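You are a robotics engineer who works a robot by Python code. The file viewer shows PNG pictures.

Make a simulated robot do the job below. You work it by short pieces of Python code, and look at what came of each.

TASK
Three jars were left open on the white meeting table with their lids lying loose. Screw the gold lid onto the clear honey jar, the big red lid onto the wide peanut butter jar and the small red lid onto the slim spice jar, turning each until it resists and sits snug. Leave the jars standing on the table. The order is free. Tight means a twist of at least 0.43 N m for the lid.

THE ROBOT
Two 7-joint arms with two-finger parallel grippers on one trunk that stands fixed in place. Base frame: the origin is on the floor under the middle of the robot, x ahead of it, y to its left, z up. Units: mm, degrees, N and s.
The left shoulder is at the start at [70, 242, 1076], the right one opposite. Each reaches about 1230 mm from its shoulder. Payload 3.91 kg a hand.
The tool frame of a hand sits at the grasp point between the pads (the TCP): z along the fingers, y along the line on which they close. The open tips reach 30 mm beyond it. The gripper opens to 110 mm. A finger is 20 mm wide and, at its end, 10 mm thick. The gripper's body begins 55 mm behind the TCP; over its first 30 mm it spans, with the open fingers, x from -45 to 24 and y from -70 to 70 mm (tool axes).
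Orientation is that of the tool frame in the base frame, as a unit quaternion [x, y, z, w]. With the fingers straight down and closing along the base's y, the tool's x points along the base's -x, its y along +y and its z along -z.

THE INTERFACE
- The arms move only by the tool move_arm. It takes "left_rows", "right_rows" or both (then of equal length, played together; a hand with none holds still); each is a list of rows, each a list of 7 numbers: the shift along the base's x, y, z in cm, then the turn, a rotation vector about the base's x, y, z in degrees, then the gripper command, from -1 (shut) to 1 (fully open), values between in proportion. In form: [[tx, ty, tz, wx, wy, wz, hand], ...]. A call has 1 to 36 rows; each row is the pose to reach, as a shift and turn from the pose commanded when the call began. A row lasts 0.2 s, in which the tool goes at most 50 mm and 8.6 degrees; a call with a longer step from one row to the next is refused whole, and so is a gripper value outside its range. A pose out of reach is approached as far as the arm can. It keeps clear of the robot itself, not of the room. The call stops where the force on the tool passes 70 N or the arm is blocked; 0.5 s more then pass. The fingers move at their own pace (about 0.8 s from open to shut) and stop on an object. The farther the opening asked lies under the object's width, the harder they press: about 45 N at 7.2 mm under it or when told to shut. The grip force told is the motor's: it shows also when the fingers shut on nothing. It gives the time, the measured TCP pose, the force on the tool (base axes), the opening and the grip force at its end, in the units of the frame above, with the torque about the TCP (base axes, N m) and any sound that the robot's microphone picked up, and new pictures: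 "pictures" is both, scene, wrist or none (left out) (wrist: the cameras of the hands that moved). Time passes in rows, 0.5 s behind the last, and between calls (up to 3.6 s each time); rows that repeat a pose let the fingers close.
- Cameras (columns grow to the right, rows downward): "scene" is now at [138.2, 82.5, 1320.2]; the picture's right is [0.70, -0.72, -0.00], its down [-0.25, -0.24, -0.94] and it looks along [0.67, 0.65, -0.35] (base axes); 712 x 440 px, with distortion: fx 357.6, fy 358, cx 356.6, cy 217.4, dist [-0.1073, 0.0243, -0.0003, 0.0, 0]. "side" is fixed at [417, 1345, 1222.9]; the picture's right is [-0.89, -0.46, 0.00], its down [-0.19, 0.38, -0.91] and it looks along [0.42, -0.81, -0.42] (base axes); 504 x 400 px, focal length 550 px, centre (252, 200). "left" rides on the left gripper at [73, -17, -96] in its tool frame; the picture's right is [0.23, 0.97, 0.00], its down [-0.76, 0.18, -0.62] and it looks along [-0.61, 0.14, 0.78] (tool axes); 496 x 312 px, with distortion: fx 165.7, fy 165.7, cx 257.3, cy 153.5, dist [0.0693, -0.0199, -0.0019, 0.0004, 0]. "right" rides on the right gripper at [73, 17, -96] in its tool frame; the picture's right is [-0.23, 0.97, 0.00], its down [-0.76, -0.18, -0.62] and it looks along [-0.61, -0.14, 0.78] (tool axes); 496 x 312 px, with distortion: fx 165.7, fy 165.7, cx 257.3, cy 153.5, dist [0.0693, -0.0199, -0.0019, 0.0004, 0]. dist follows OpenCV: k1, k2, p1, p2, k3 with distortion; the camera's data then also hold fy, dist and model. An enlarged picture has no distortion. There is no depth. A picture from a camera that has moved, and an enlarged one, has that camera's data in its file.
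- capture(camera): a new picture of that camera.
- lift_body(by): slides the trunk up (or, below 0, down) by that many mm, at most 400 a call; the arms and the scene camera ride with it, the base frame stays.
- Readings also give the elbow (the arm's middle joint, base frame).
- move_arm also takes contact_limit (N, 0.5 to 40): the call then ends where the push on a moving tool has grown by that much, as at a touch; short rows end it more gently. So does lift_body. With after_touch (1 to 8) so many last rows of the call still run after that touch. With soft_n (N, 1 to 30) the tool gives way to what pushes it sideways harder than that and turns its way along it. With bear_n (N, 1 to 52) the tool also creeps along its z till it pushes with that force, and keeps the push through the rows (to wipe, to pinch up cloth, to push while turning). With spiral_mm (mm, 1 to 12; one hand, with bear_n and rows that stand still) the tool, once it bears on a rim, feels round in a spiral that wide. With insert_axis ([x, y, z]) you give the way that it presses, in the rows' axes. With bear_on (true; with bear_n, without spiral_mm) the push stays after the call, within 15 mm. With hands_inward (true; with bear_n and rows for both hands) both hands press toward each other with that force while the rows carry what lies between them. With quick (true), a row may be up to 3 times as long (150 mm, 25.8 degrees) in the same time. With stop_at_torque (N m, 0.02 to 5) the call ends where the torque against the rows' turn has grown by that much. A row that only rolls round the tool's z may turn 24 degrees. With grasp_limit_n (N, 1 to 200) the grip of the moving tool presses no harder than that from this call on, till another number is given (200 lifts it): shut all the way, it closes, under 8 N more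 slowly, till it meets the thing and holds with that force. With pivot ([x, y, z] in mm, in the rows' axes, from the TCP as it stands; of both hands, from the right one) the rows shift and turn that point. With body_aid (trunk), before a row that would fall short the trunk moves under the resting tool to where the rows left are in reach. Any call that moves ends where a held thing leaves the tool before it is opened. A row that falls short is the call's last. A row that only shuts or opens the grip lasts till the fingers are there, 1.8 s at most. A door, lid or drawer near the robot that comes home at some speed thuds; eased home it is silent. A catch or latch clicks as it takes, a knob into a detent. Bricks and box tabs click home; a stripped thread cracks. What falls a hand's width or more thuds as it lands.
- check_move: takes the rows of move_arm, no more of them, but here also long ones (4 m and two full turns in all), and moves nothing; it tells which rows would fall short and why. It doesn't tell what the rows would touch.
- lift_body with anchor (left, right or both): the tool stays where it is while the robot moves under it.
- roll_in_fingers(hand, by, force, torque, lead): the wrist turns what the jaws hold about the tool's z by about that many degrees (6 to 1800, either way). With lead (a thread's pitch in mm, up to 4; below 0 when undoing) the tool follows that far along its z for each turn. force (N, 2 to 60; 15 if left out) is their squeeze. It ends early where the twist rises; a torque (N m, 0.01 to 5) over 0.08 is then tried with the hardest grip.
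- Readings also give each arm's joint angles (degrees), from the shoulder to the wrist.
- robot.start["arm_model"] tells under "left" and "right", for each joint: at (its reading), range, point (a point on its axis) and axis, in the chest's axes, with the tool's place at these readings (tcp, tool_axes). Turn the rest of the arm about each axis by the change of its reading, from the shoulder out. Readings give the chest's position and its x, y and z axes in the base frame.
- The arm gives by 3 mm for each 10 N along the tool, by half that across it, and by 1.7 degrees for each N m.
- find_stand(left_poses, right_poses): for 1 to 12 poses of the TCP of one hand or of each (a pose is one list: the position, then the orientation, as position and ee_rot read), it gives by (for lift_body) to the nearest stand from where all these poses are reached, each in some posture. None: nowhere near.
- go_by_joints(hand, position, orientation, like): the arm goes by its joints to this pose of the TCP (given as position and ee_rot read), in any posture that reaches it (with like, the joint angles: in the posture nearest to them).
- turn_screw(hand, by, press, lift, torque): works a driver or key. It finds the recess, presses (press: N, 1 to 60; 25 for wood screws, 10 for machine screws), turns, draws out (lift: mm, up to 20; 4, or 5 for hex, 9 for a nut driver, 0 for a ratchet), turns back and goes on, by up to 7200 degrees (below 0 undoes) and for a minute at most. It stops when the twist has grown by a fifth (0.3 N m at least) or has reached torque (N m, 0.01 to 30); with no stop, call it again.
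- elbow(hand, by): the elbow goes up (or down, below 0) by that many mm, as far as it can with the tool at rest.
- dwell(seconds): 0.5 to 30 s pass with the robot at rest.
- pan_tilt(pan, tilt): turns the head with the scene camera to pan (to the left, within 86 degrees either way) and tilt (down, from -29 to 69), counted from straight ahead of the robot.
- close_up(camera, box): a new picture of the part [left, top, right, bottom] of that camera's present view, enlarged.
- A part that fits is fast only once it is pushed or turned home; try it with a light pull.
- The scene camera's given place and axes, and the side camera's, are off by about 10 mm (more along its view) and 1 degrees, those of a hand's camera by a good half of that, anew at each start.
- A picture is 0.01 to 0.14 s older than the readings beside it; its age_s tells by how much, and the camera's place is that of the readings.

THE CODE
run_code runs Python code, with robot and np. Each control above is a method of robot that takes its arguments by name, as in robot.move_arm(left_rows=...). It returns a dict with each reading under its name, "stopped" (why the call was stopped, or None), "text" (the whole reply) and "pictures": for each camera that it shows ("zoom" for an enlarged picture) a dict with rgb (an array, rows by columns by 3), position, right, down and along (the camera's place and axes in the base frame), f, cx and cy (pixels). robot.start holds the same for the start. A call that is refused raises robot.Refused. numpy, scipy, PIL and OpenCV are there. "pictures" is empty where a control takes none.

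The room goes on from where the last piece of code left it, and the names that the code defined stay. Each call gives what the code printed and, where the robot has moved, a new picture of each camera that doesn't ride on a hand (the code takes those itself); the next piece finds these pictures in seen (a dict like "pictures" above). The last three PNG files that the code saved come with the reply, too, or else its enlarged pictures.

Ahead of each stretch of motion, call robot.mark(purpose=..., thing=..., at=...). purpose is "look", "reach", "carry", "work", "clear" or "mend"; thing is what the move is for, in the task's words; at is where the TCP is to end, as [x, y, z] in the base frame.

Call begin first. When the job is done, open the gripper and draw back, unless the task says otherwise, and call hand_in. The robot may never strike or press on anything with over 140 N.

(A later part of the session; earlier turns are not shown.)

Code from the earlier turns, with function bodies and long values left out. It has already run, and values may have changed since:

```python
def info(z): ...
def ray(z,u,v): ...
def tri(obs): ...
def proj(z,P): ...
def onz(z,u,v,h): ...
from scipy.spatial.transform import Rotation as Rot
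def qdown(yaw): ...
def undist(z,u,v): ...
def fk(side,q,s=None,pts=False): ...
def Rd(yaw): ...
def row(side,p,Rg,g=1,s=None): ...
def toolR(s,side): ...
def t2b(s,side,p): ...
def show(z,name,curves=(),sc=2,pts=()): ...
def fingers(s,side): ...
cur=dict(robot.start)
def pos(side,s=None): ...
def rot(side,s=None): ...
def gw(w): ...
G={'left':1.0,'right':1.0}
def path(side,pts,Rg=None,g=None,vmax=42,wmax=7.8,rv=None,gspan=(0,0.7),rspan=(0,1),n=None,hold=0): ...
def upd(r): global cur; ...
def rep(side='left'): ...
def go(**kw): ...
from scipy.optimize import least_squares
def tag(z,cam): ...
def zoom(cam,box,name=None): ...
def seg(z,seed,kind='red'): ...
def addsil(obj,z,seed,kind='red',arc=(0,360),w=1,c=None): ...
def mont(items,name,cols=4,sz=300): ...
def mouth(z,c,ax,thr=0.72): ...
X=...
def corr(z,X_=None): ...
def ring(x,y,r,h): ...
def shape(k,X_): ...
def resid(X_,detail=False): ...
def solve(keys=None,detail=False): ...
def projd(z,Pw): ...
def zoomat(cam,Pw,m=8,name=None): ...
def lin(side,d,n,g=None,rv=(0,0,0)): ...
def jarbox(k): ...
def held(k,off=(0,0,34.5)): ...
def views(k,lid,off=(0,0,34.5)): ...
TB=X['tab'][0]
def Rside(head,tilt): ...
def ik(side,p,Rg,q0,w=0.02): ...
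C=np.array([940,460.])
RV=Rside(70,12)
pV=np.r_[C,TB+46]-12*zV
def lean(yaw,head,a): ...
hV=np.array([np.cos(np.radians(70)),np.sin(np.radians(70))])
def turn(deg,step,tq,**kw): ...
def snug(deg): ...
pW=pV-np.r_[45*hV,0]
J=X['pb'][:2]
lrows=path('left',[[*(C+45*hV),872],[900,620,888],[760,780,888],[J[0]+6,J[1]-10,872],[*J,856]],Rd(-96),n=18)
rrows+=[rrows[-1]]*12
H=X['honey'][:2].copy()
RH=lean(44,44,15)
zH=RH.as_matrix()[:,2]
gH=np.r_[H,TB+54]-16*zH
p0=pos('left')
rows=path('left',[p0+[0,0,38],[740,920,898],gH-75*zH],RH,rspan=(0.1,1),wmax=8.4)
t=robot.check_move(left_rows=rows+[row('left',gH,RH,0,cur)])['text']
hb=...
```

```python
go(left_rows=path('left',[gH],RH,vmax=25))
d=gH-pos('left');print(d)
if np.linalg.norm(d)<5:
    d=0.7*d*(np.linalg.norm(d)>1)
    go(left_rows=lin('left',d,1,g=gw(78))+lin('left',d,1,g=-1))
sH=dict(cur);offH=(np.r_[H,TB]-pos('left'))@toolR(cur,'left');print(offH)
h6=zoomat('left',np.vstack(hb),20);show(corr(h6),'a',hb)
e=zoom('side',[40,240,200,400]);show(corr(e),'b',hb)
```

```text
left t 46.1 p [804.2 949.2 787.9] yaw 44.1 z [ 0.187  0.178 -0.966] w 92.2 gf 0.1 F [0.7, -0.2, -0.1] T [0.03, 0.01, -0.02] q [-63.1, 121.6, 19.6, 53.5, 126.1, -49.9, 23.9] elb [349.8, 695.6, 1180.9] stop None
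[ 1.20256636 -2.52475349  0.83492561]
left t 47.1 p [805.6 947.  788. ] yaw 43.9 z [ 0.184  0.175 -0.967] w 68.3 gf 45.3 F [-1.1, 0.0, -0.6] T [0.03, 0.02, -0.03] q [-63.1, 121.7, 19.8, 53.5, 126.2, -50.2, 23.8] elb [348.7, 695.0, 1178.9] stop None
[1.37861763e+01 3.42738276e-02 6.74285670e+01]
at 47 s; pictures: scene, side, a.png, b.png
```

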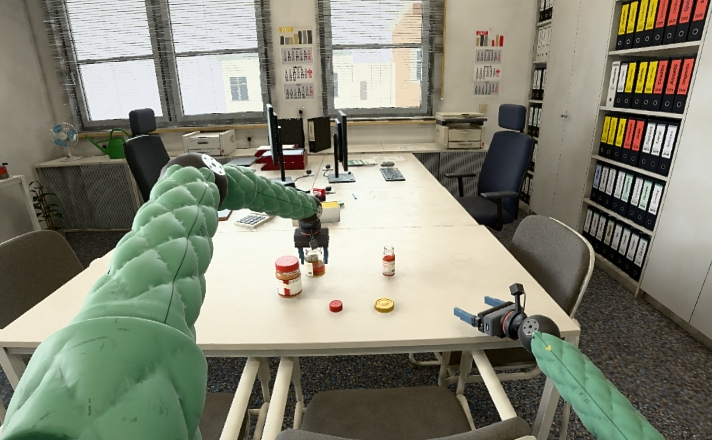

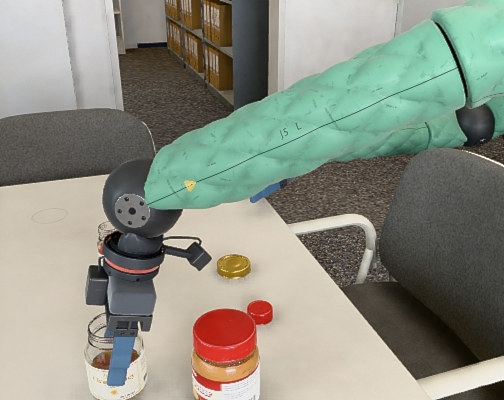

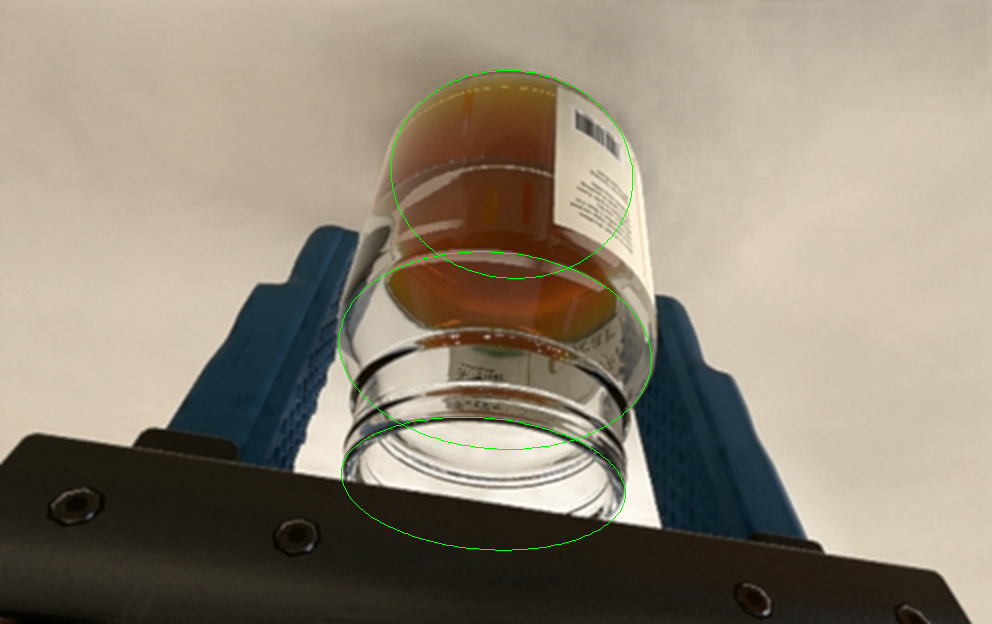

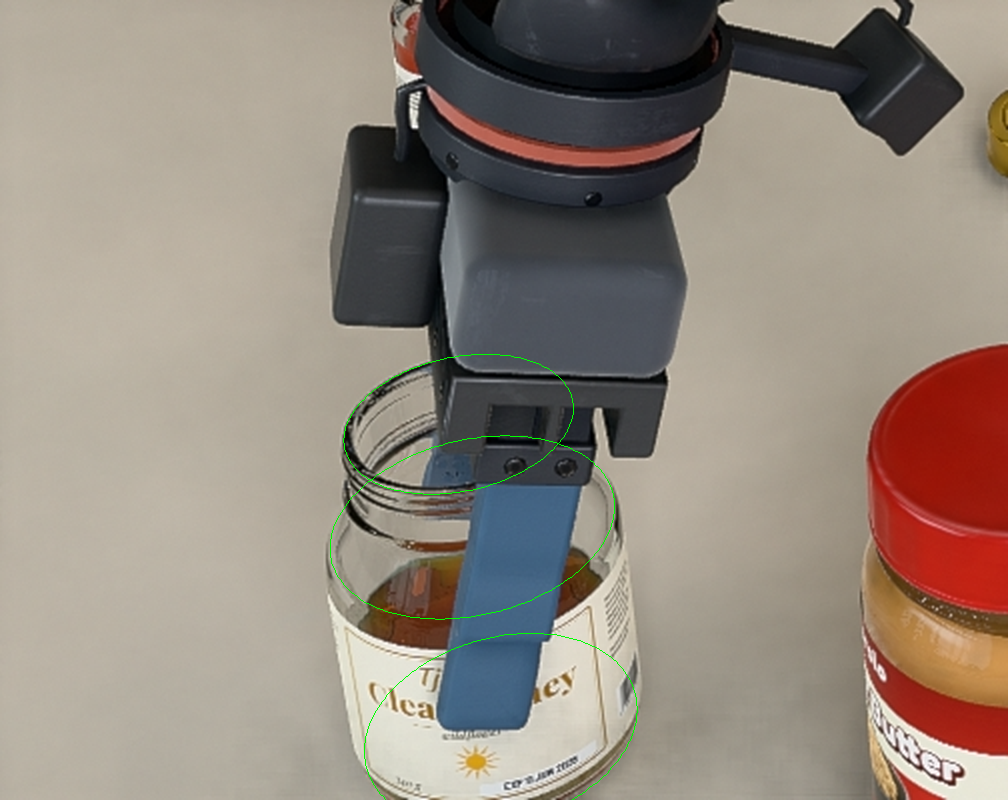

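```python
RH2=Rot.from_euler('z',-44,degrees=True)*rot('left',sH);pH=np.r_[C,TB]-RH2.apply(offH);print(pH)
p0=pos('left')
rows=path('left',[p0+[0,-10,28],[855,760,826],[935,560,822],pH+[3,14,18],pH+[0,0,9]],RH2,vmax=38,rspan=(0.05,0.9))
t=robot.check_move(left_rows=rows+[row('left',pH-[0,0,5],RH2,-1,cur)])['text'];print(len(rows),t)
if t.startswith('every'):
    robot.mark(purpose='carry',thing='honey jar',at=pH.tolist())
    go(left_rows=rows)
    d=pH-pos('left');print(d)
    if np.linalg.norm(d[:2])<6:
        rv=(RH2*rot('left').inv()).as_rotvec(degrees=True)
        go(left_rows=lin('left',d-[0,0,1.2],4,rv=rv))
    hb2=[ring(*C,34,TB+2),ring(*C,34,TB+66),ring(*C,26.5,TB+96.3)]
    e=zoom('side',[150,130,280,240]);show(corr(e),'b',hb2)
    h6=zoomat('left',np.vstack(hb2),20);show(corr(h6),'a',hb2)
```

```text
[936.22650988 460.09645918 788.        ]
19 every row is in reach
left t 51.9 p [935.9 460.3 800.5] yaw 0.1 z [ 0.254 -0.002 -0.967] w 68.3 gf 45.4 F [0.4, -0.6, -3.2] T [-0.01, 0.05, -0.01] q [-60.1, 142.6, 26.1, 81.3, 119.6, -40.3, 23.0] elb [465.3, 557.5, 1268.7] stop None
[  0.32650988  -0.20354082 -12.5       ]
left t 53.2 p [936.7 458.9 789.6] yaw -0.5 z [ 0.256 -0.005 -0.967] w 68.3 gf 44.9 F [-2.4, 0.1, 3.4] T [0.04, 0.01, 0.02] q [-61.2, 142.6, 26.3, 80.8, 119.3, -39.7, 22.6] elb [468.5, 556.6, 1260.4] stop None
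at 53 s; pictures: scene, side, b.png, a.png
```

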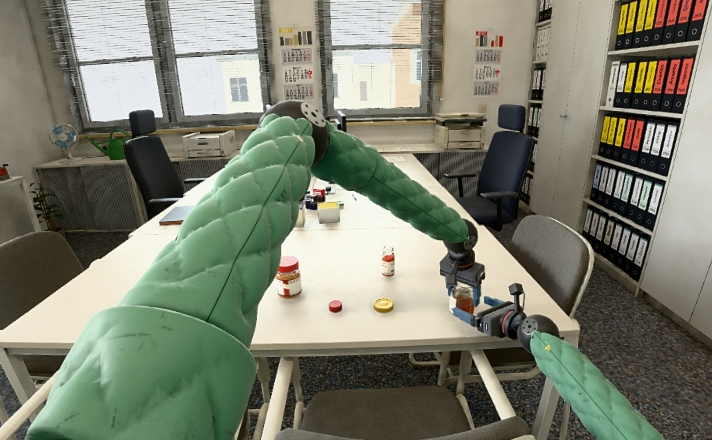

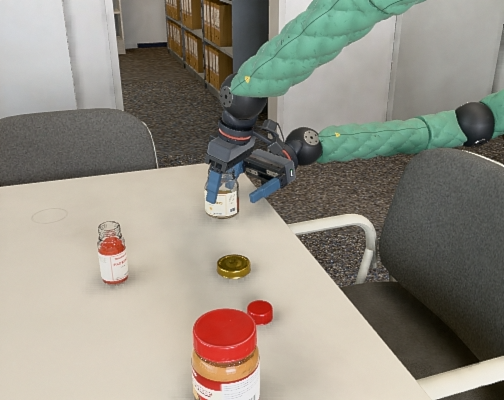

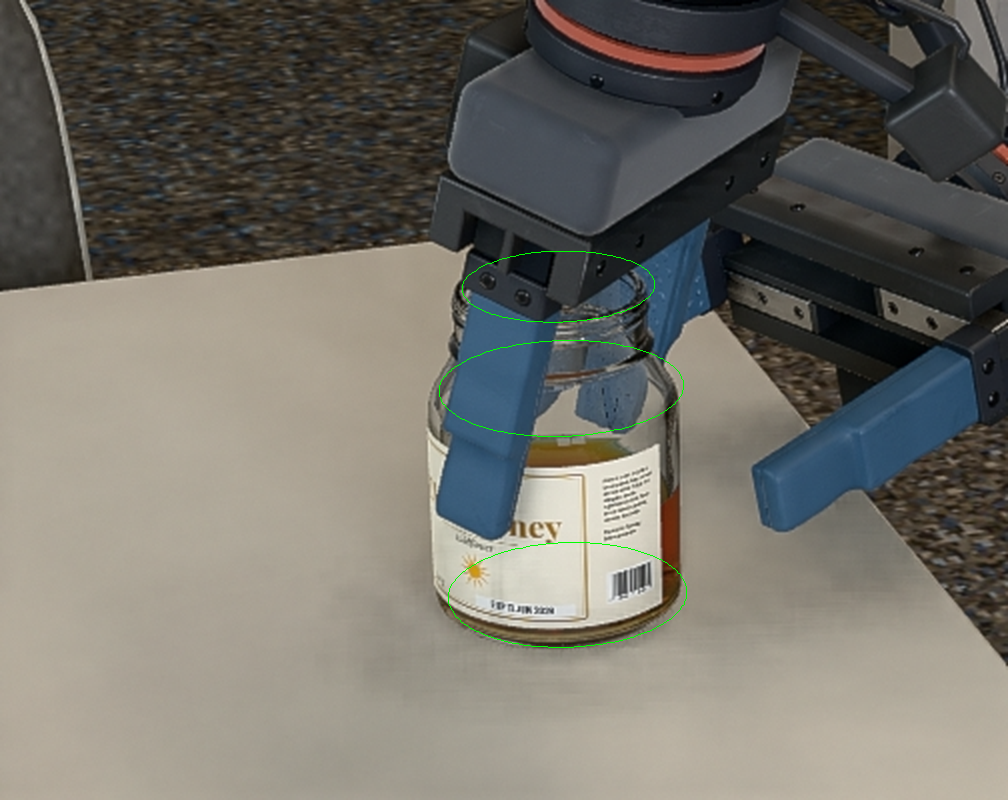

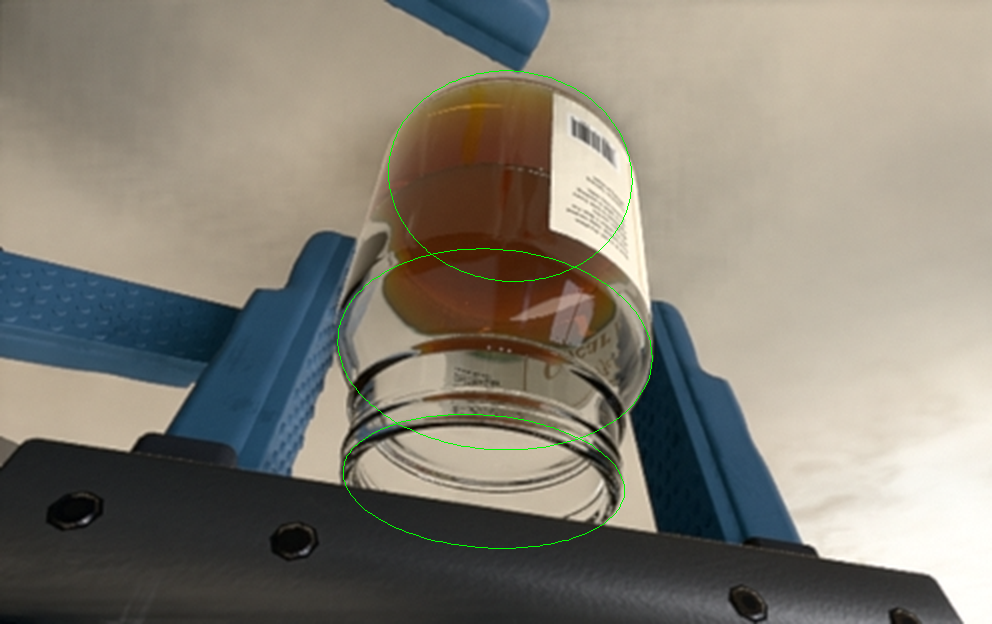

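```python
robot.mark(purpose='clear',thing='honey jar',at=[930,468,872])
go(left_rows=[[0,0,0,0,0,0,gw(84)]])
p0=pos('left')
lrows=path('left',[p0+[-4,0,45],[930,468,872]],Rd(18),n=8,rspan=(0.3,1))
rr=path('right',[pV+[1.5,0,0]],RV,n=5,g=gw(88));rrows=[[0,0,0,0,0,0,G['right']]]*3+rr
t=robot.check_move(left_rows=lrows,right_rows=rrows)['text'];print(t)
if t.startswith('every'):
    r=go(left_rows=lrows,right_rows=rrows,pictures='wrist')
    h7=zoomat('left',np.vstack(hb2),20);show(corr(h7),'a',hb2+fingers(cur,'right'))
    e=zoom('side',[150,130,280,240]);show(corr(e),'b',hb2+fingers(cur,'right')+fingers(cur,'left'))
    e3=zoom('right',[130,30,370,200]);show(corr(e3),'c',hb2+fingers(cur,'right'))
```

```text
left t 54.8 p [936.5 459.  789.2] yaw -0.5 z [ 0.254 -0.007 -0.967] w 84.4 gf 0.0 F [0.5, 0.8, 0.1] T [0.01, 0.03, 0.0] q [-61.1, 142.5, 26.4, 80.8, 119.3, -39.8, 22.5] elb [468.5, 556.6, 1260.4] stop None
every row is in reach
left t 57.1 p [929.3 469.  868.8] yaw 18.2 z [ 0.006  0.001 -1.   ] w 84.4 gf 0.1 F [0.0, -0.3, -0.1] T [-0.02, 0.01, 0.01] q [-59.2, 143.3, 30.3, 74.0, 128.0, -62.4, 33.1] elb [468.2, 553.3, 1276.6] stop None
right t 57.1 p [935.7 449.9 768.8] yaw -110.0 z [ 0.334  0.921 -0.201] w 87.0 gf 0.2 F [0.0, 0.4, 0.0] T [-0.01, 0.03, 0.04] q [58.3, -12.1, -59.2, 48.3, -84.0, 24.3, -55.5] elb [524.0, -98.7, 818.2] stop None
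at 57 s; pictures: scene, side, a.png, b.png, c.png
```

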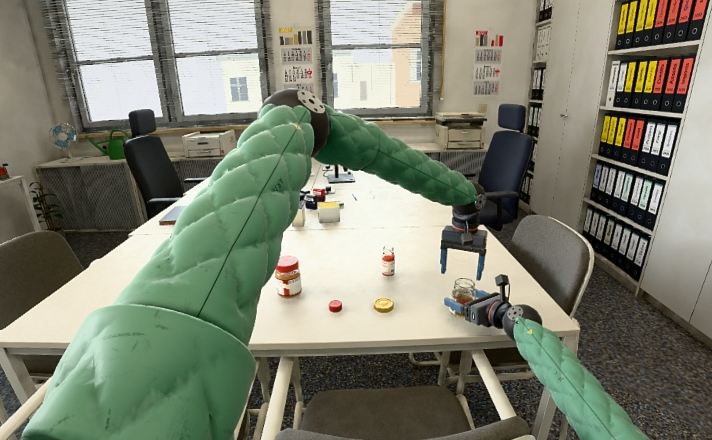

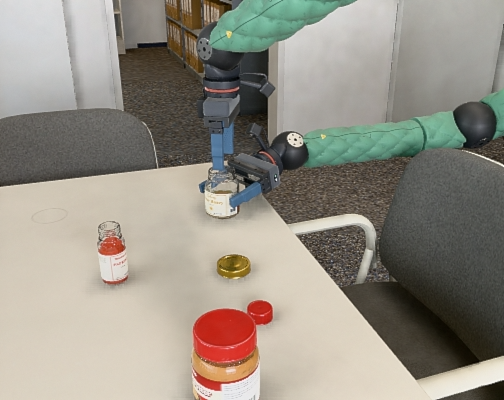

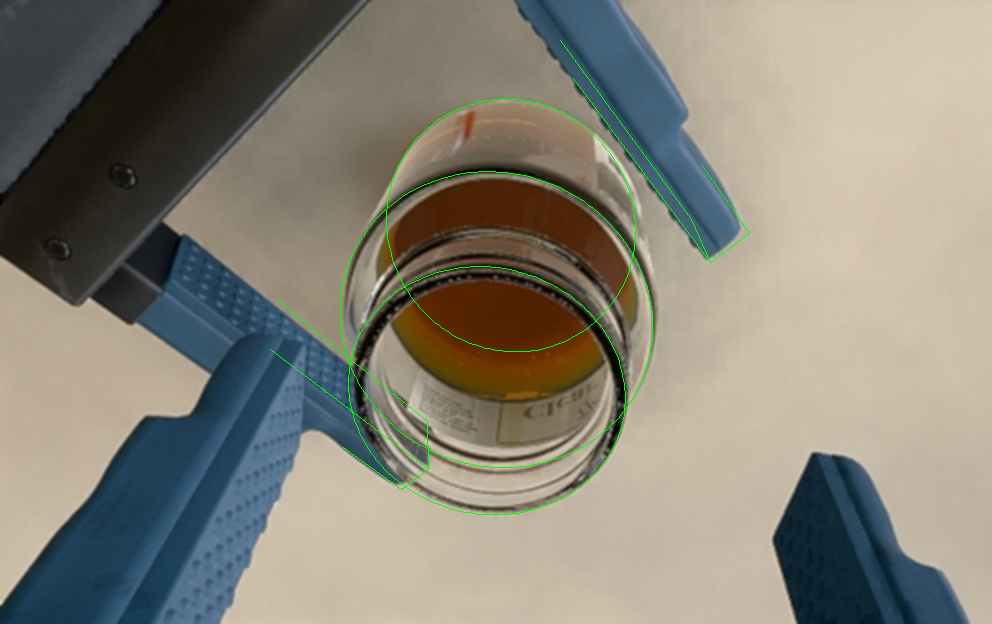

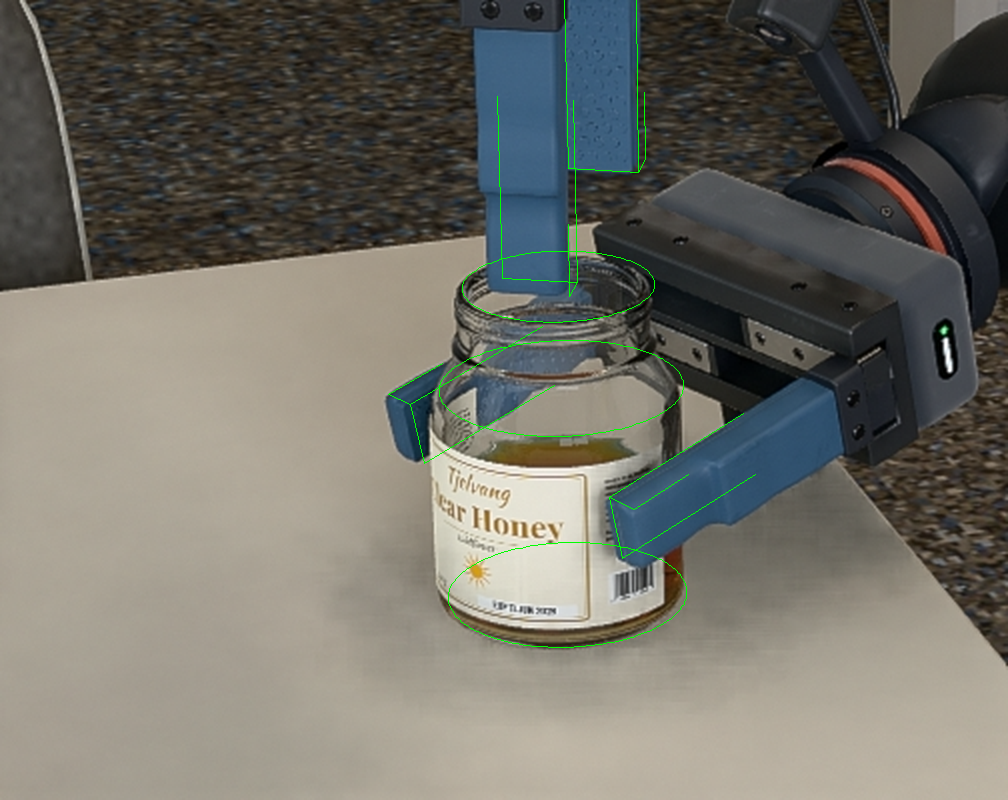

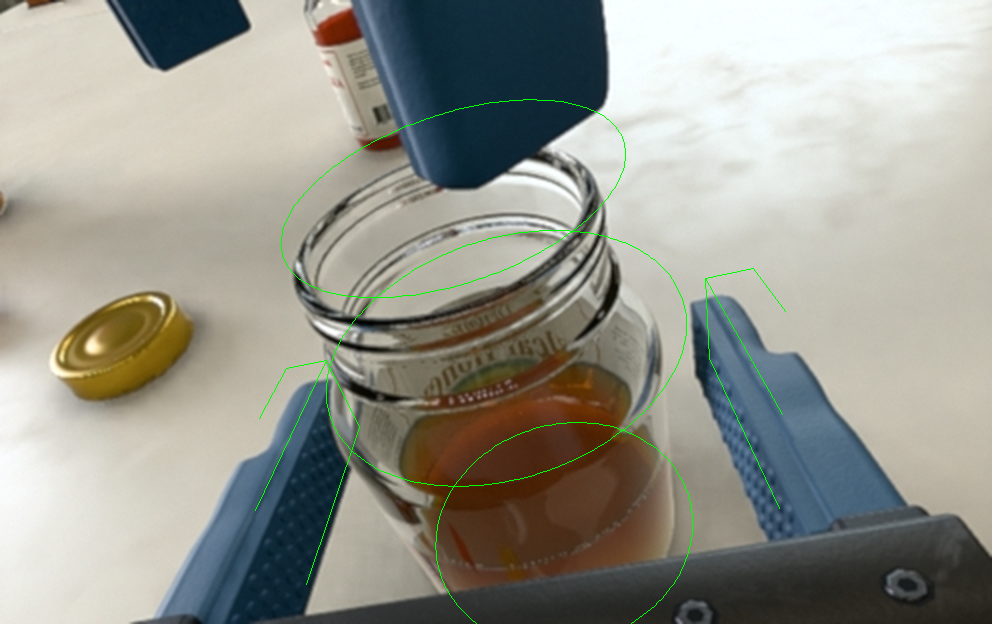

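```python
sR0=dict(cur);e3o=e3
robot.mark(purpose='reach',thing='honey jar',at=pV.tolist())
go(right_rows=[[0,0,0,0,0,0,-1]]);rep('left')
h7=zoomat('left',hb2[2],8);show(corr(h7),'a',[hb2[2]])
e3=zoom('right',[170,45,310,135]);show(corr(e3),'c',[])
e=zoom('side',[180,155,264,222]);show(corr(e),'b',[hb2[2]])
```

```text
right t 59.0 p [937.  448.3 768.9] yaw -109.6 z [ 0.329  0.922 -0.203] w 68.6 gf 45.3 F [0.5, -0.2, 3.5] T [-0.07, -0.04, 0.01] q [58.4, -12.3, -58.9, 48.0, -83.6, 24.7, -56.1] elb [524.3, -98.2, 818.7] stop None
left t 59.0 p [929.6 469.  869.1] yaw 18.2 z [ 0.006  0.001 -1.   ] w 84.4 gf 0.0 F [0.6, -0.2, -0.3] T [0.0, 0.01, 0.02] q [-59.2, 143.3, 30.3, 74.1, 127.9, -62.3, 33.1] elb [470.9, 549.4, 1278.6] stop None
at 59 s; pictures: scene, side, a.png, c.png, b.png
```

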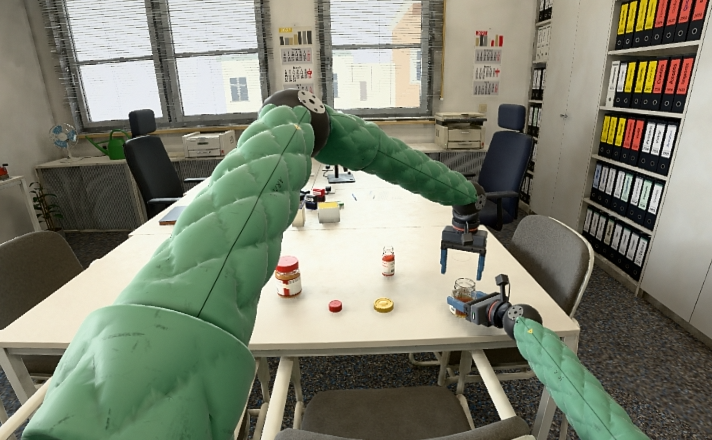

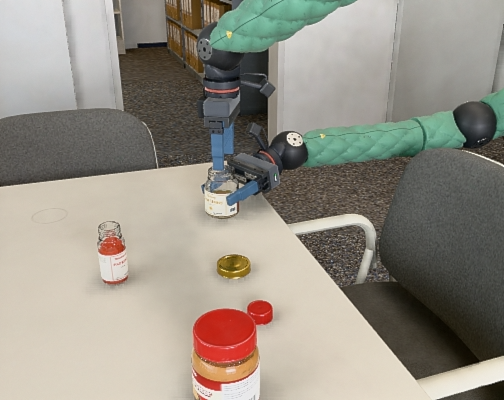

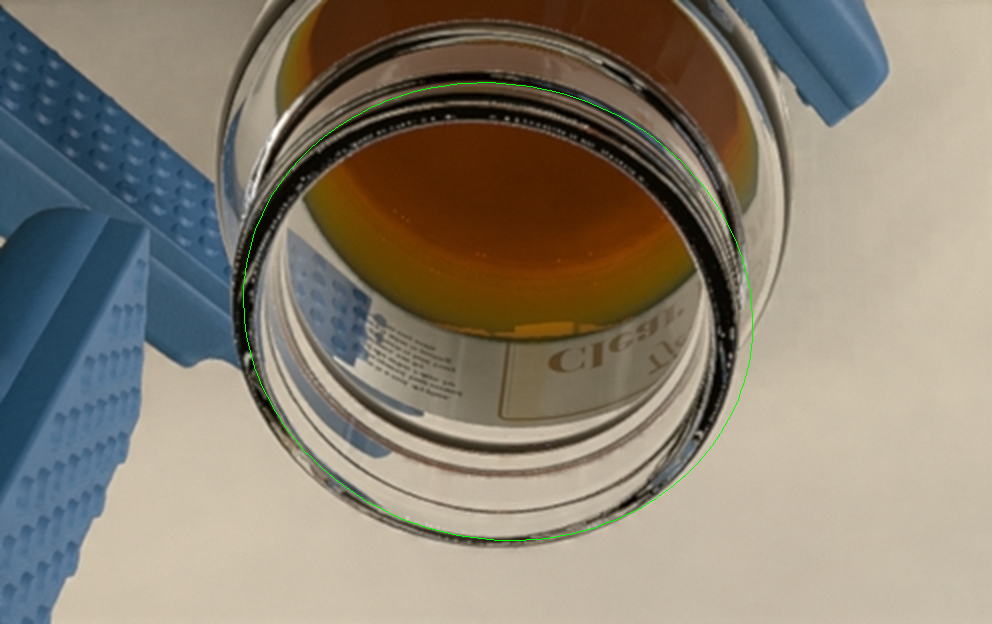

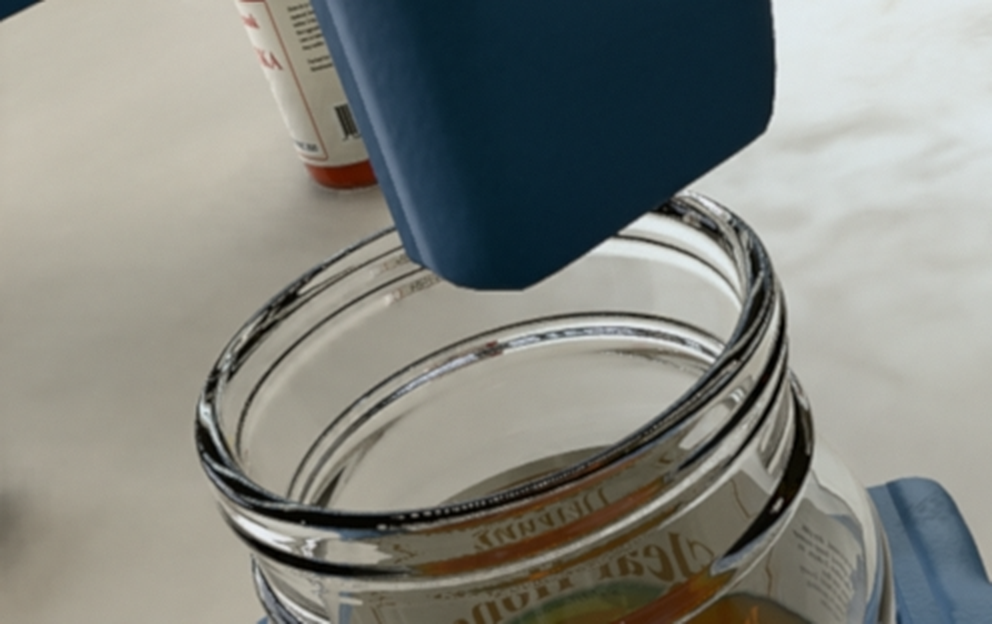

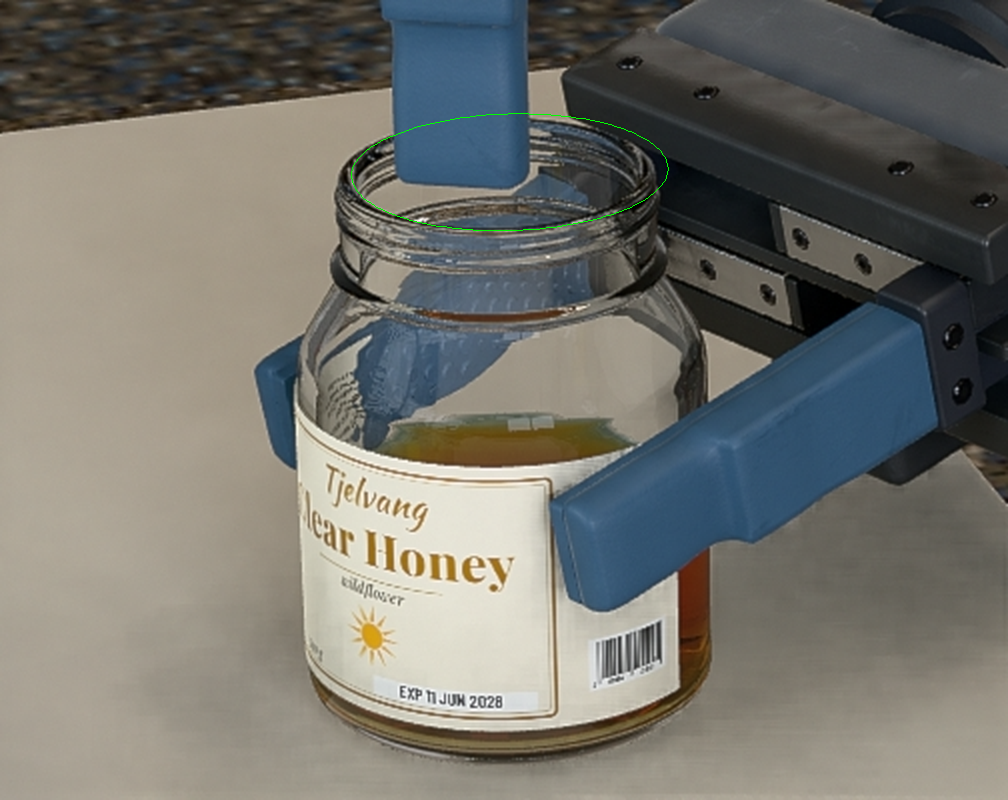

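```python
def fitring(z,pts,h,sc=2):
    Q=np.array([onz(corr(z),u/sc,v/sc,h)[:2] for u,v in pts])
    s=least_squares(lambda c:np.linalg.norm(Q-c[:2],axis=1)-c[2],[*Q.mean(0),20]);print(s.x.round(2),np.abs(s.fun).max().round(2));return s.x
MH=fitring(h7,[(232,300),(243,370),(280,440),(340,500),(420,538),(500,548),(580,535),(660,495),(715,430),(738,350),(480,97)],815.5)
Gd=X['gold'][:2];tg=[*Gd,778]
rows=path('left',[[880,545,858],[Gd[0]+6,Gd[1]-8,805],tg],Rd(82),g=gw(76),wmax=8.4)
t=robot.check_move(left_rows=rows+[row('left',[*Gd,751],Rd(82),0,cur)])['text'];print(len(rows),t)
if t.startswith('every'):
    robot.mark(purpose='reach',thing='gold lid',at=[*Gd,752])
    go(left_rows=rows)
    h8=zoomat('left',shape('gold',X));show(corr(h8),'a',[shape('gold',X)]+fingers(cur,'left'))
    X['gold2']=X['gold'].copy();addsil('gold2',h8,(248,170),'gold');solve(['gold2'])
    e=zoom('side',[190,215,280,290]);show(corr(e),'b',[shape('gold',X)]+fingers(cur,'left'))
```

```text
[941.76 459.47  26.42] 0.19
11 every row is in reach
left t 62.2 p [815.2 641.5 777.9] yaw 81.7 z [-0.004 -0.001 -1.   ] w 75.5 gf 0.0 F [0.9, 0.4, 0.3] T [0.02, -0.01, 0.03] q [-53.7, 134.2, 12.0, 80.8, 131.3, -51.0, 84.0] elb [399.3, 626.3, 1271.7] stop None
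gold2 [813.72 643.66  28.23  14.9 ] +- [0.24 0.82 0.59 2.13]
at 62 s; pictures: scene, side, a.png, b.png
```

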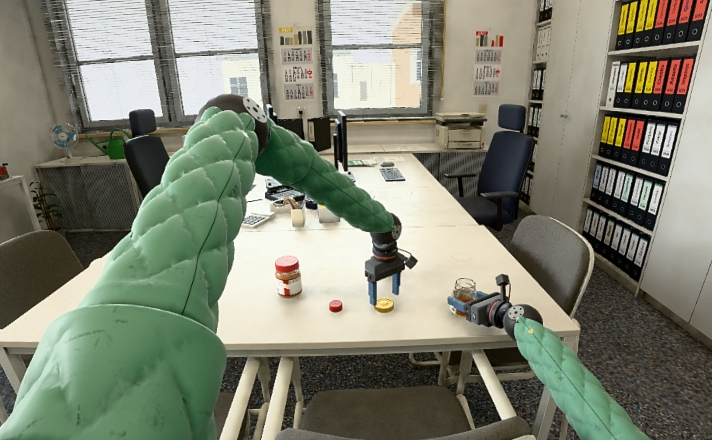

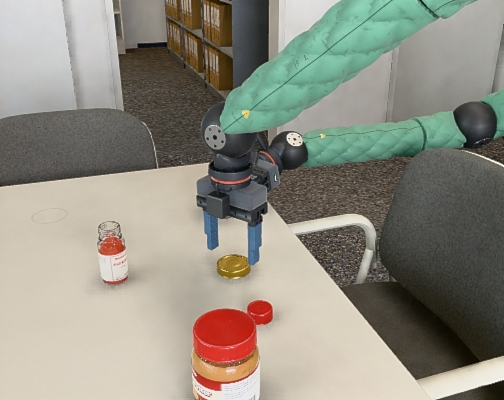

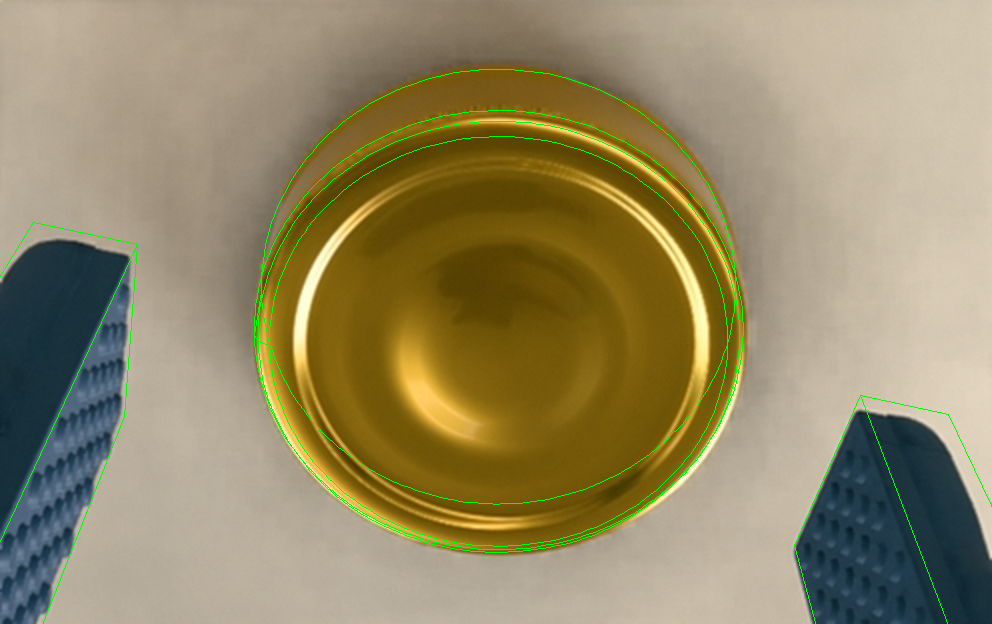

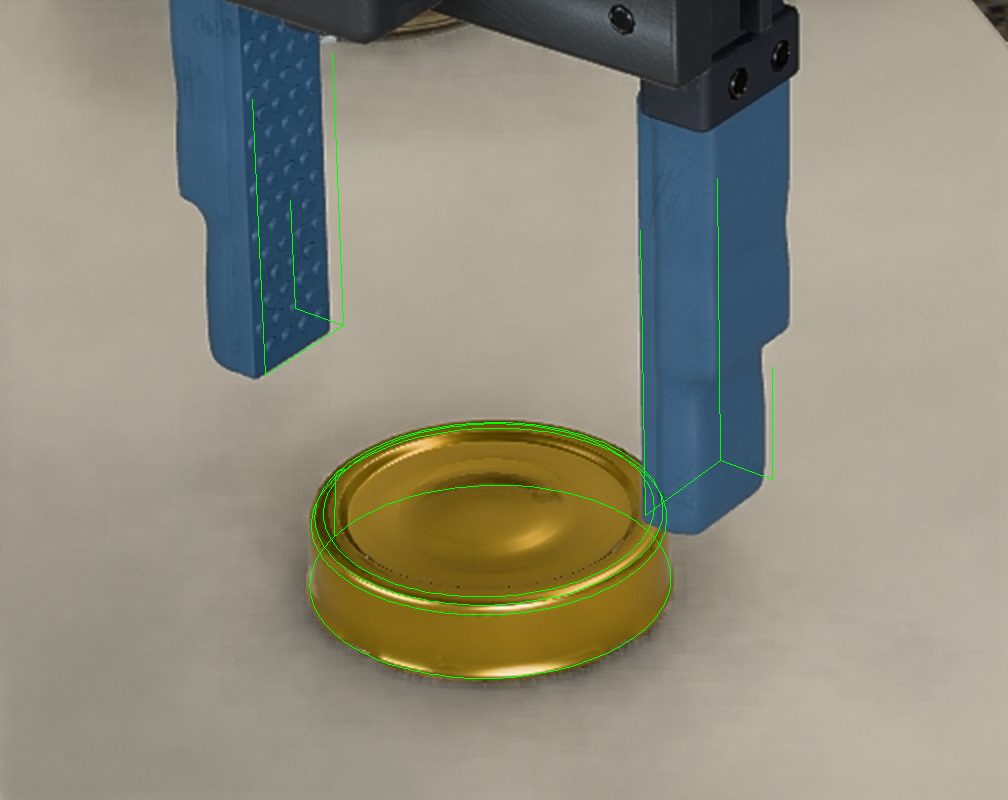

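```python
tg=np.array([813.8,644.1,752.3])
go(left_rows=path('left',[tg+[0,0,0.5]],Rd(82),vmax=12))
d=tg-pos('left');print(d)
if np.linalg.norm(d)<4.5:
    d=0.7*d*(np.linalg.norm(d)>0.7)
    go(left_rows=lin('left',d,1,g=gw(66))+lin('left',d,1,g=-1))
offG=(np.r_[813.8,644.1,TB]-pos('left'))@toolR(cur,'left');print(offG)
h9=zoomat('left',shape('gold',X));show(corr(h9),'a',[shape('gold',X)]+fingers(cur,'left'))
e=zoom('side',[190,215,280,290]);show(corr(e),'b',[shape('gold',X)]+fingers(cur,'left'))
```

```text
left t 63.5 p [814.7 645.6 752.1] yaw 82.0 z [-0.001  0.002 -1.   ] w 75.5 gf 0.1 F [0.3, -1.1, 0.2] T [-0.01, 0.01, 0.02] q [-56.1, 134.4, 12.0, 80.1, 131.5, -48.8, 84.2] elb [409.1, 626.0, 1261.8] stop None
[-0.9 -1.5  0.2]
left t 64.5 p [814.6 644.  752.4] yaw 82.1 z [-0.002 -0.001 -1.   ] w 57.8 gf 44.9 F [-0.1, 0.9, 1.4] T [0.04, -0.04, -0.01] q [-56.1, 134.3, 12.1, 80.2, 131.6, -49.0, 84.1] elb [406.6, 622.5, 1259.9] stop None
[-0.03952103  0.76264547 33.12089621]
at 65 s; pictures: scene, side, a.png, b.png
```

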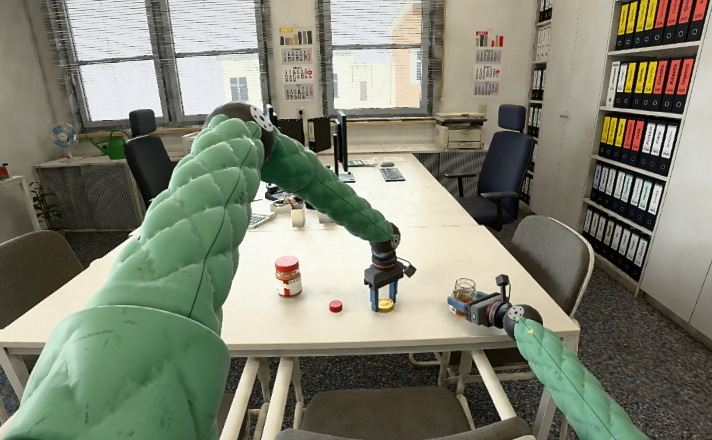

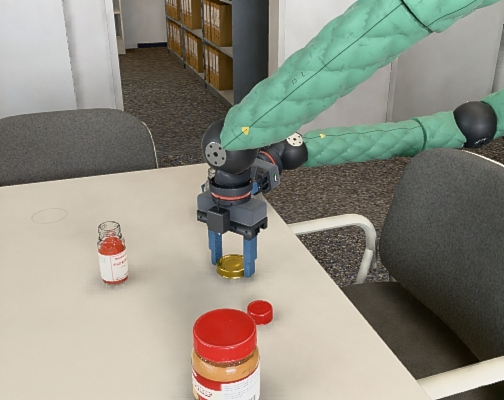

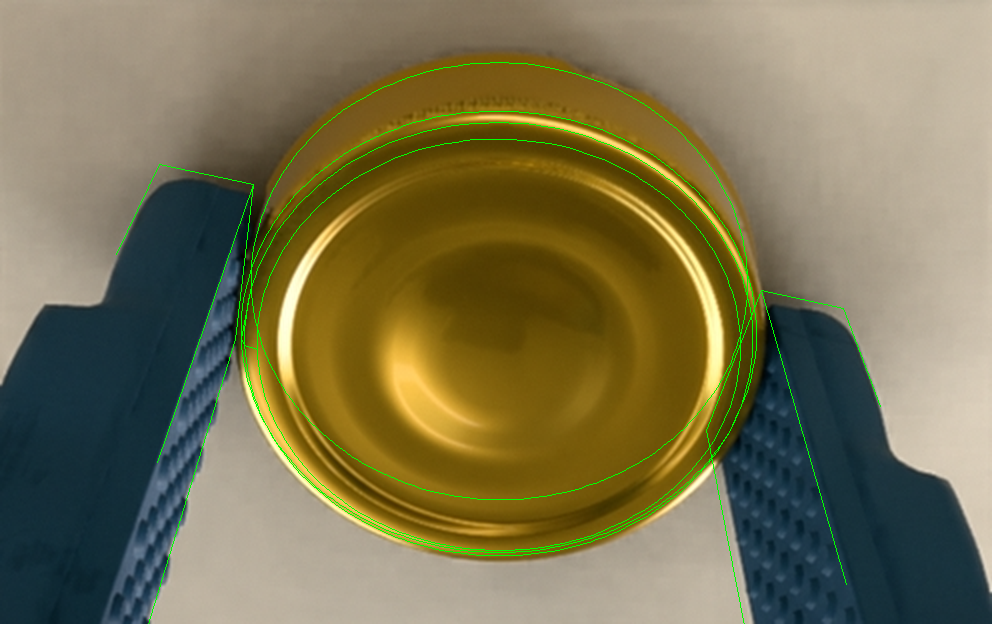

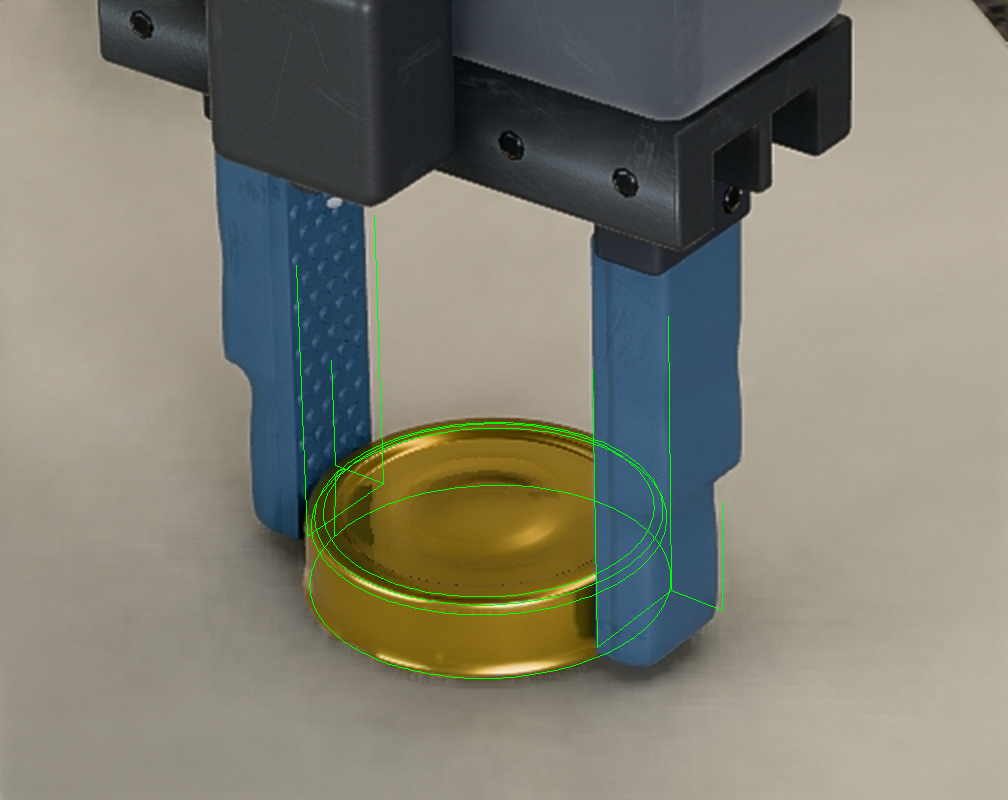

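```python
p0=pos('left');tg=[MH[0],MH[1],860]
rows=path('left',[p0+[8,-12,70],[885,545,872],[MH[0]-8,MH[1]+12,874],tg],Rd(145),rspan=(0.05,0.95))
t=robot.check_move(left_rows=rows+[row('left',[MH[0],MH[1],830],Rd(145),-1,cur)])['text'];print(len(rows),t)
def vice_views(M,h,lid,off):
    cv=[ring(M[0],M[1],M[2],h),held(lid,off)]
    a=zoomat('left',np.vstack(cv),18);show(corr(a),'a',cv)
    b=zoom('side',[180,135,264,202]);show(corr(b),'b',cv)
    c=zoom('right',[150,25,330,138]);show(corr(c),'c',[])
    return a,b,c
if t.startswith('every'):
    robot.mark(purpose='carry',thing='gold lid',at=[MH[0],MH[1],840])
    go(left_rows=rows);rep('right')
    V=vice_views(MH,815.5,'gold',(0,0,32.5))
```

```text
12 every row is in reach
left t 67.4 p [940.4 460.  860.4] yaw 145.0 z [ 0.001  0.004 -1.   ] w 57.8 gf 45.2 F [0.1, 0.5, 0.1] T [0.0, -0.01, -0.03] q [-60.4, 145.3, 29.4, 72.2, 130.0, -61.6, 159.0] elb [481.0, 536.9, 1275.2] stop None
right t 67.4 p [937.2 448.4 768.9] yaw -109.8 z [ 0.332  0.922 -0.2  ] w 68.6 gf 45.0 F [-1.3, -1.0, 4.5] T [-0.04, -0.04, 0.03] q [58.3, -12.4, -58.8, 47.8, -83.5, 24.7, -56.4] elb [523.8, -95.5, 819.2] stop None
at 67 s; pictures: scene, side, a.png, b.png, c.png
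```

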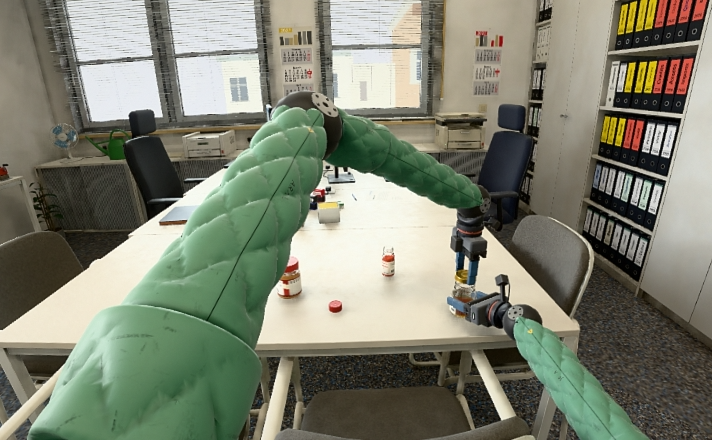

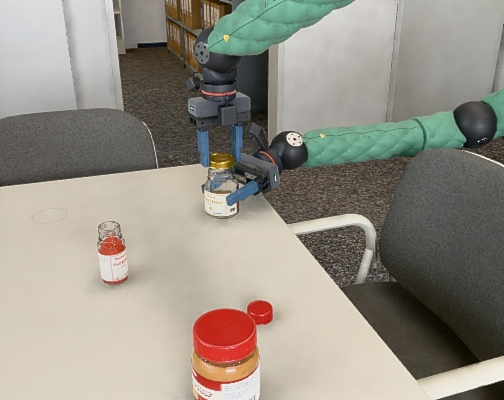

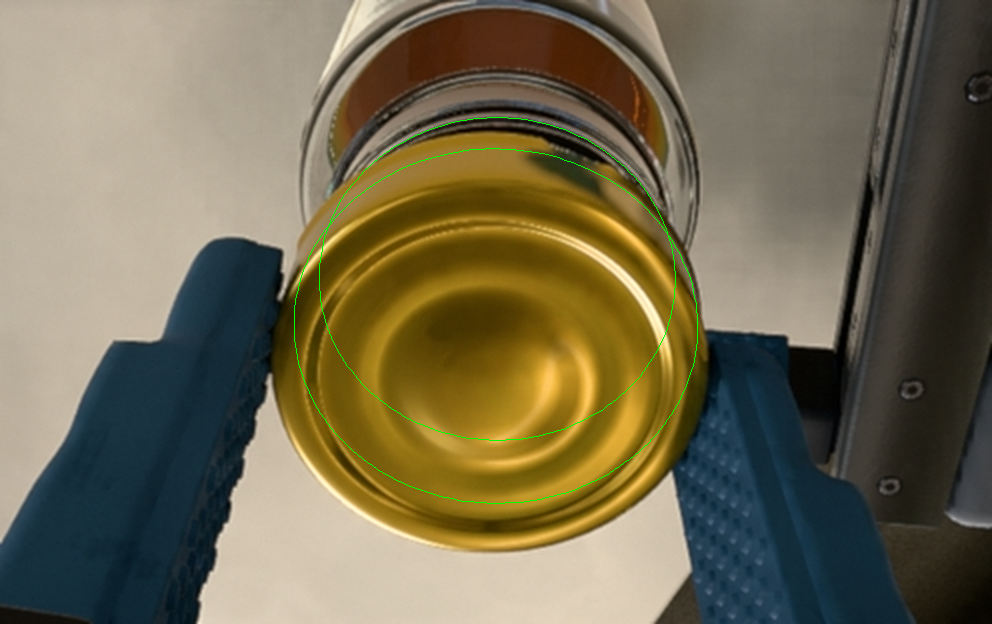

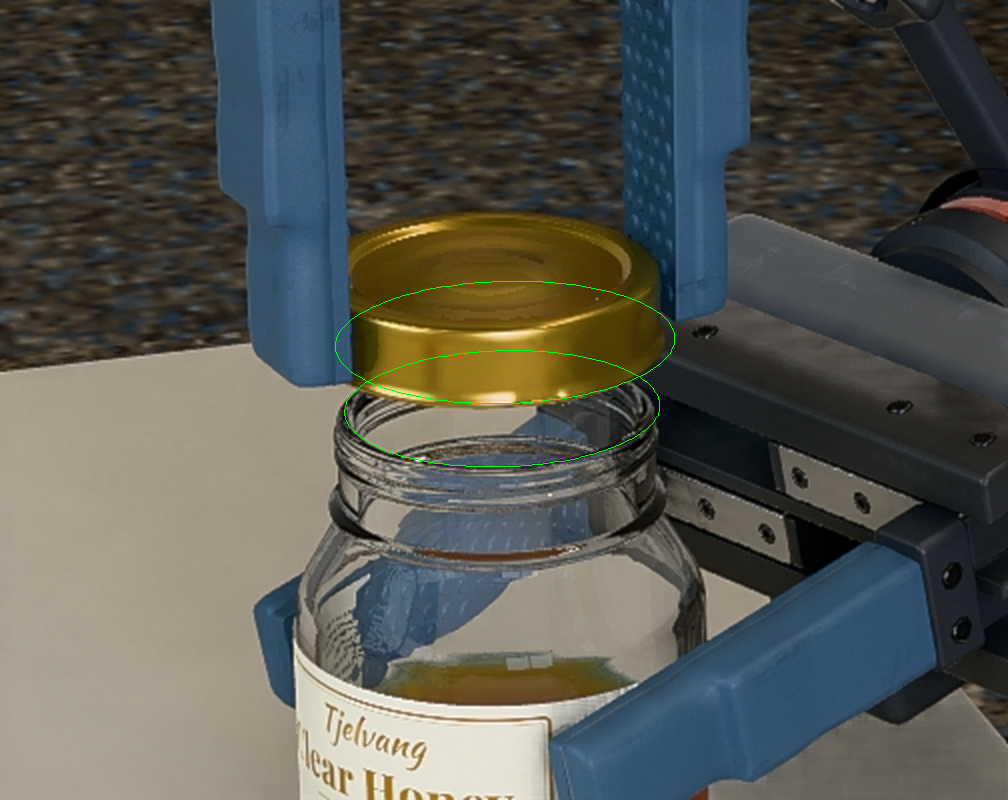

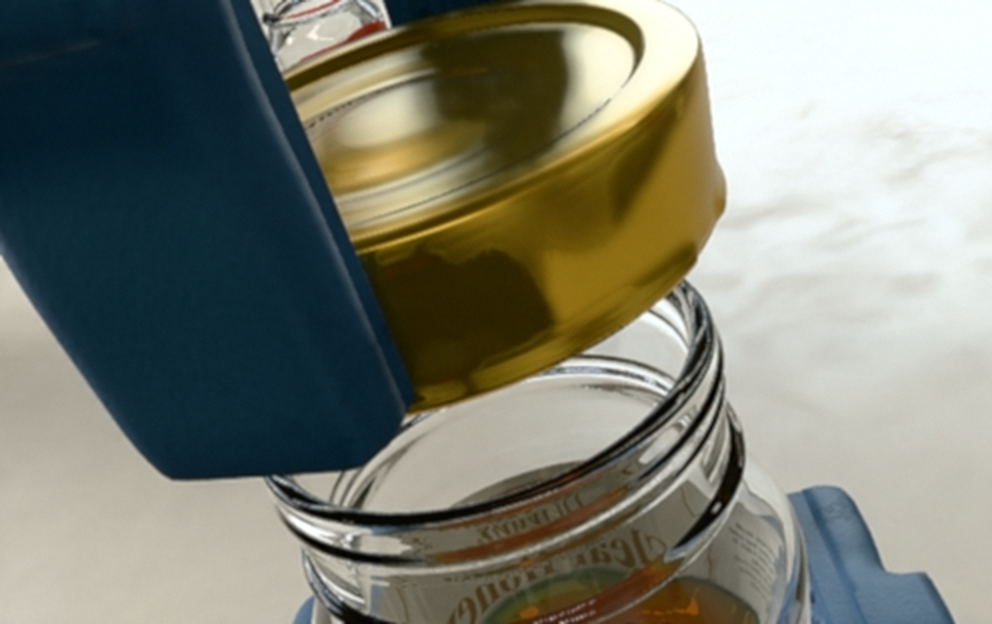

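```python
T=np.array([941.4,459.2,851.0])
go(left_rows=lin('left',T-pos('left'),2))
d=T-pos('left');d[2]=0;print(d)
if np.linalg.norm(d)<3:
    robot.mark(purpose='work',thing='gold lid',at=[941.5,459.3,838])
    r=go(left_rows=lin('left',0.7*d,1)*6,bear_n=7);rep('right')
V=vice_views(MH,815.5,'gold',(0,0,32.5))
```

```text
left t 68.1 p [941.6 459.4 851.5] yaw 144.8 z [ 0.001  0.004 -1.   ] w 57.8 gf 44.9 F [-0.5, 0.9, 0.0] T [0.02, 0.01, -0.02] q [-61.1, 145.4, 29.4, 71.9, 129.9, -61.2, 159.0] elb [486.4, 533.9, 1268.9] stop None
[-0.2 -0.2  0. ]
left t 69.5 p [940.1 460.5 841.6] yaw 145.0 z [-0.004  0.001 -1.   ] w 57.8 gf 44.5 F [-2.7, 1.2, 7.4] T [-0.04, 0.07, 0.01] q [-62.0, 145.5, 29.5, 71.6, 130.0, -60.7, 158.8] elb [489.9, 534.0, 1261.6] stop None
right t 69.5 p [937.4 448.5 768.9] yaw -109.9 z [ 0.334  0.92  -0.204] w 68.6 gf 44.7 F [1.3, 0.2, 2.9] T [-0.05, -0.06, -0.01] q [58.4, -12.5, -58.7, 47.5, -83.4, 24.7, -56.5] elb [527.9, -96.6, 819.2] stop None
at 70 s; pictures: scene, side, a.png, b.png, c.png
```

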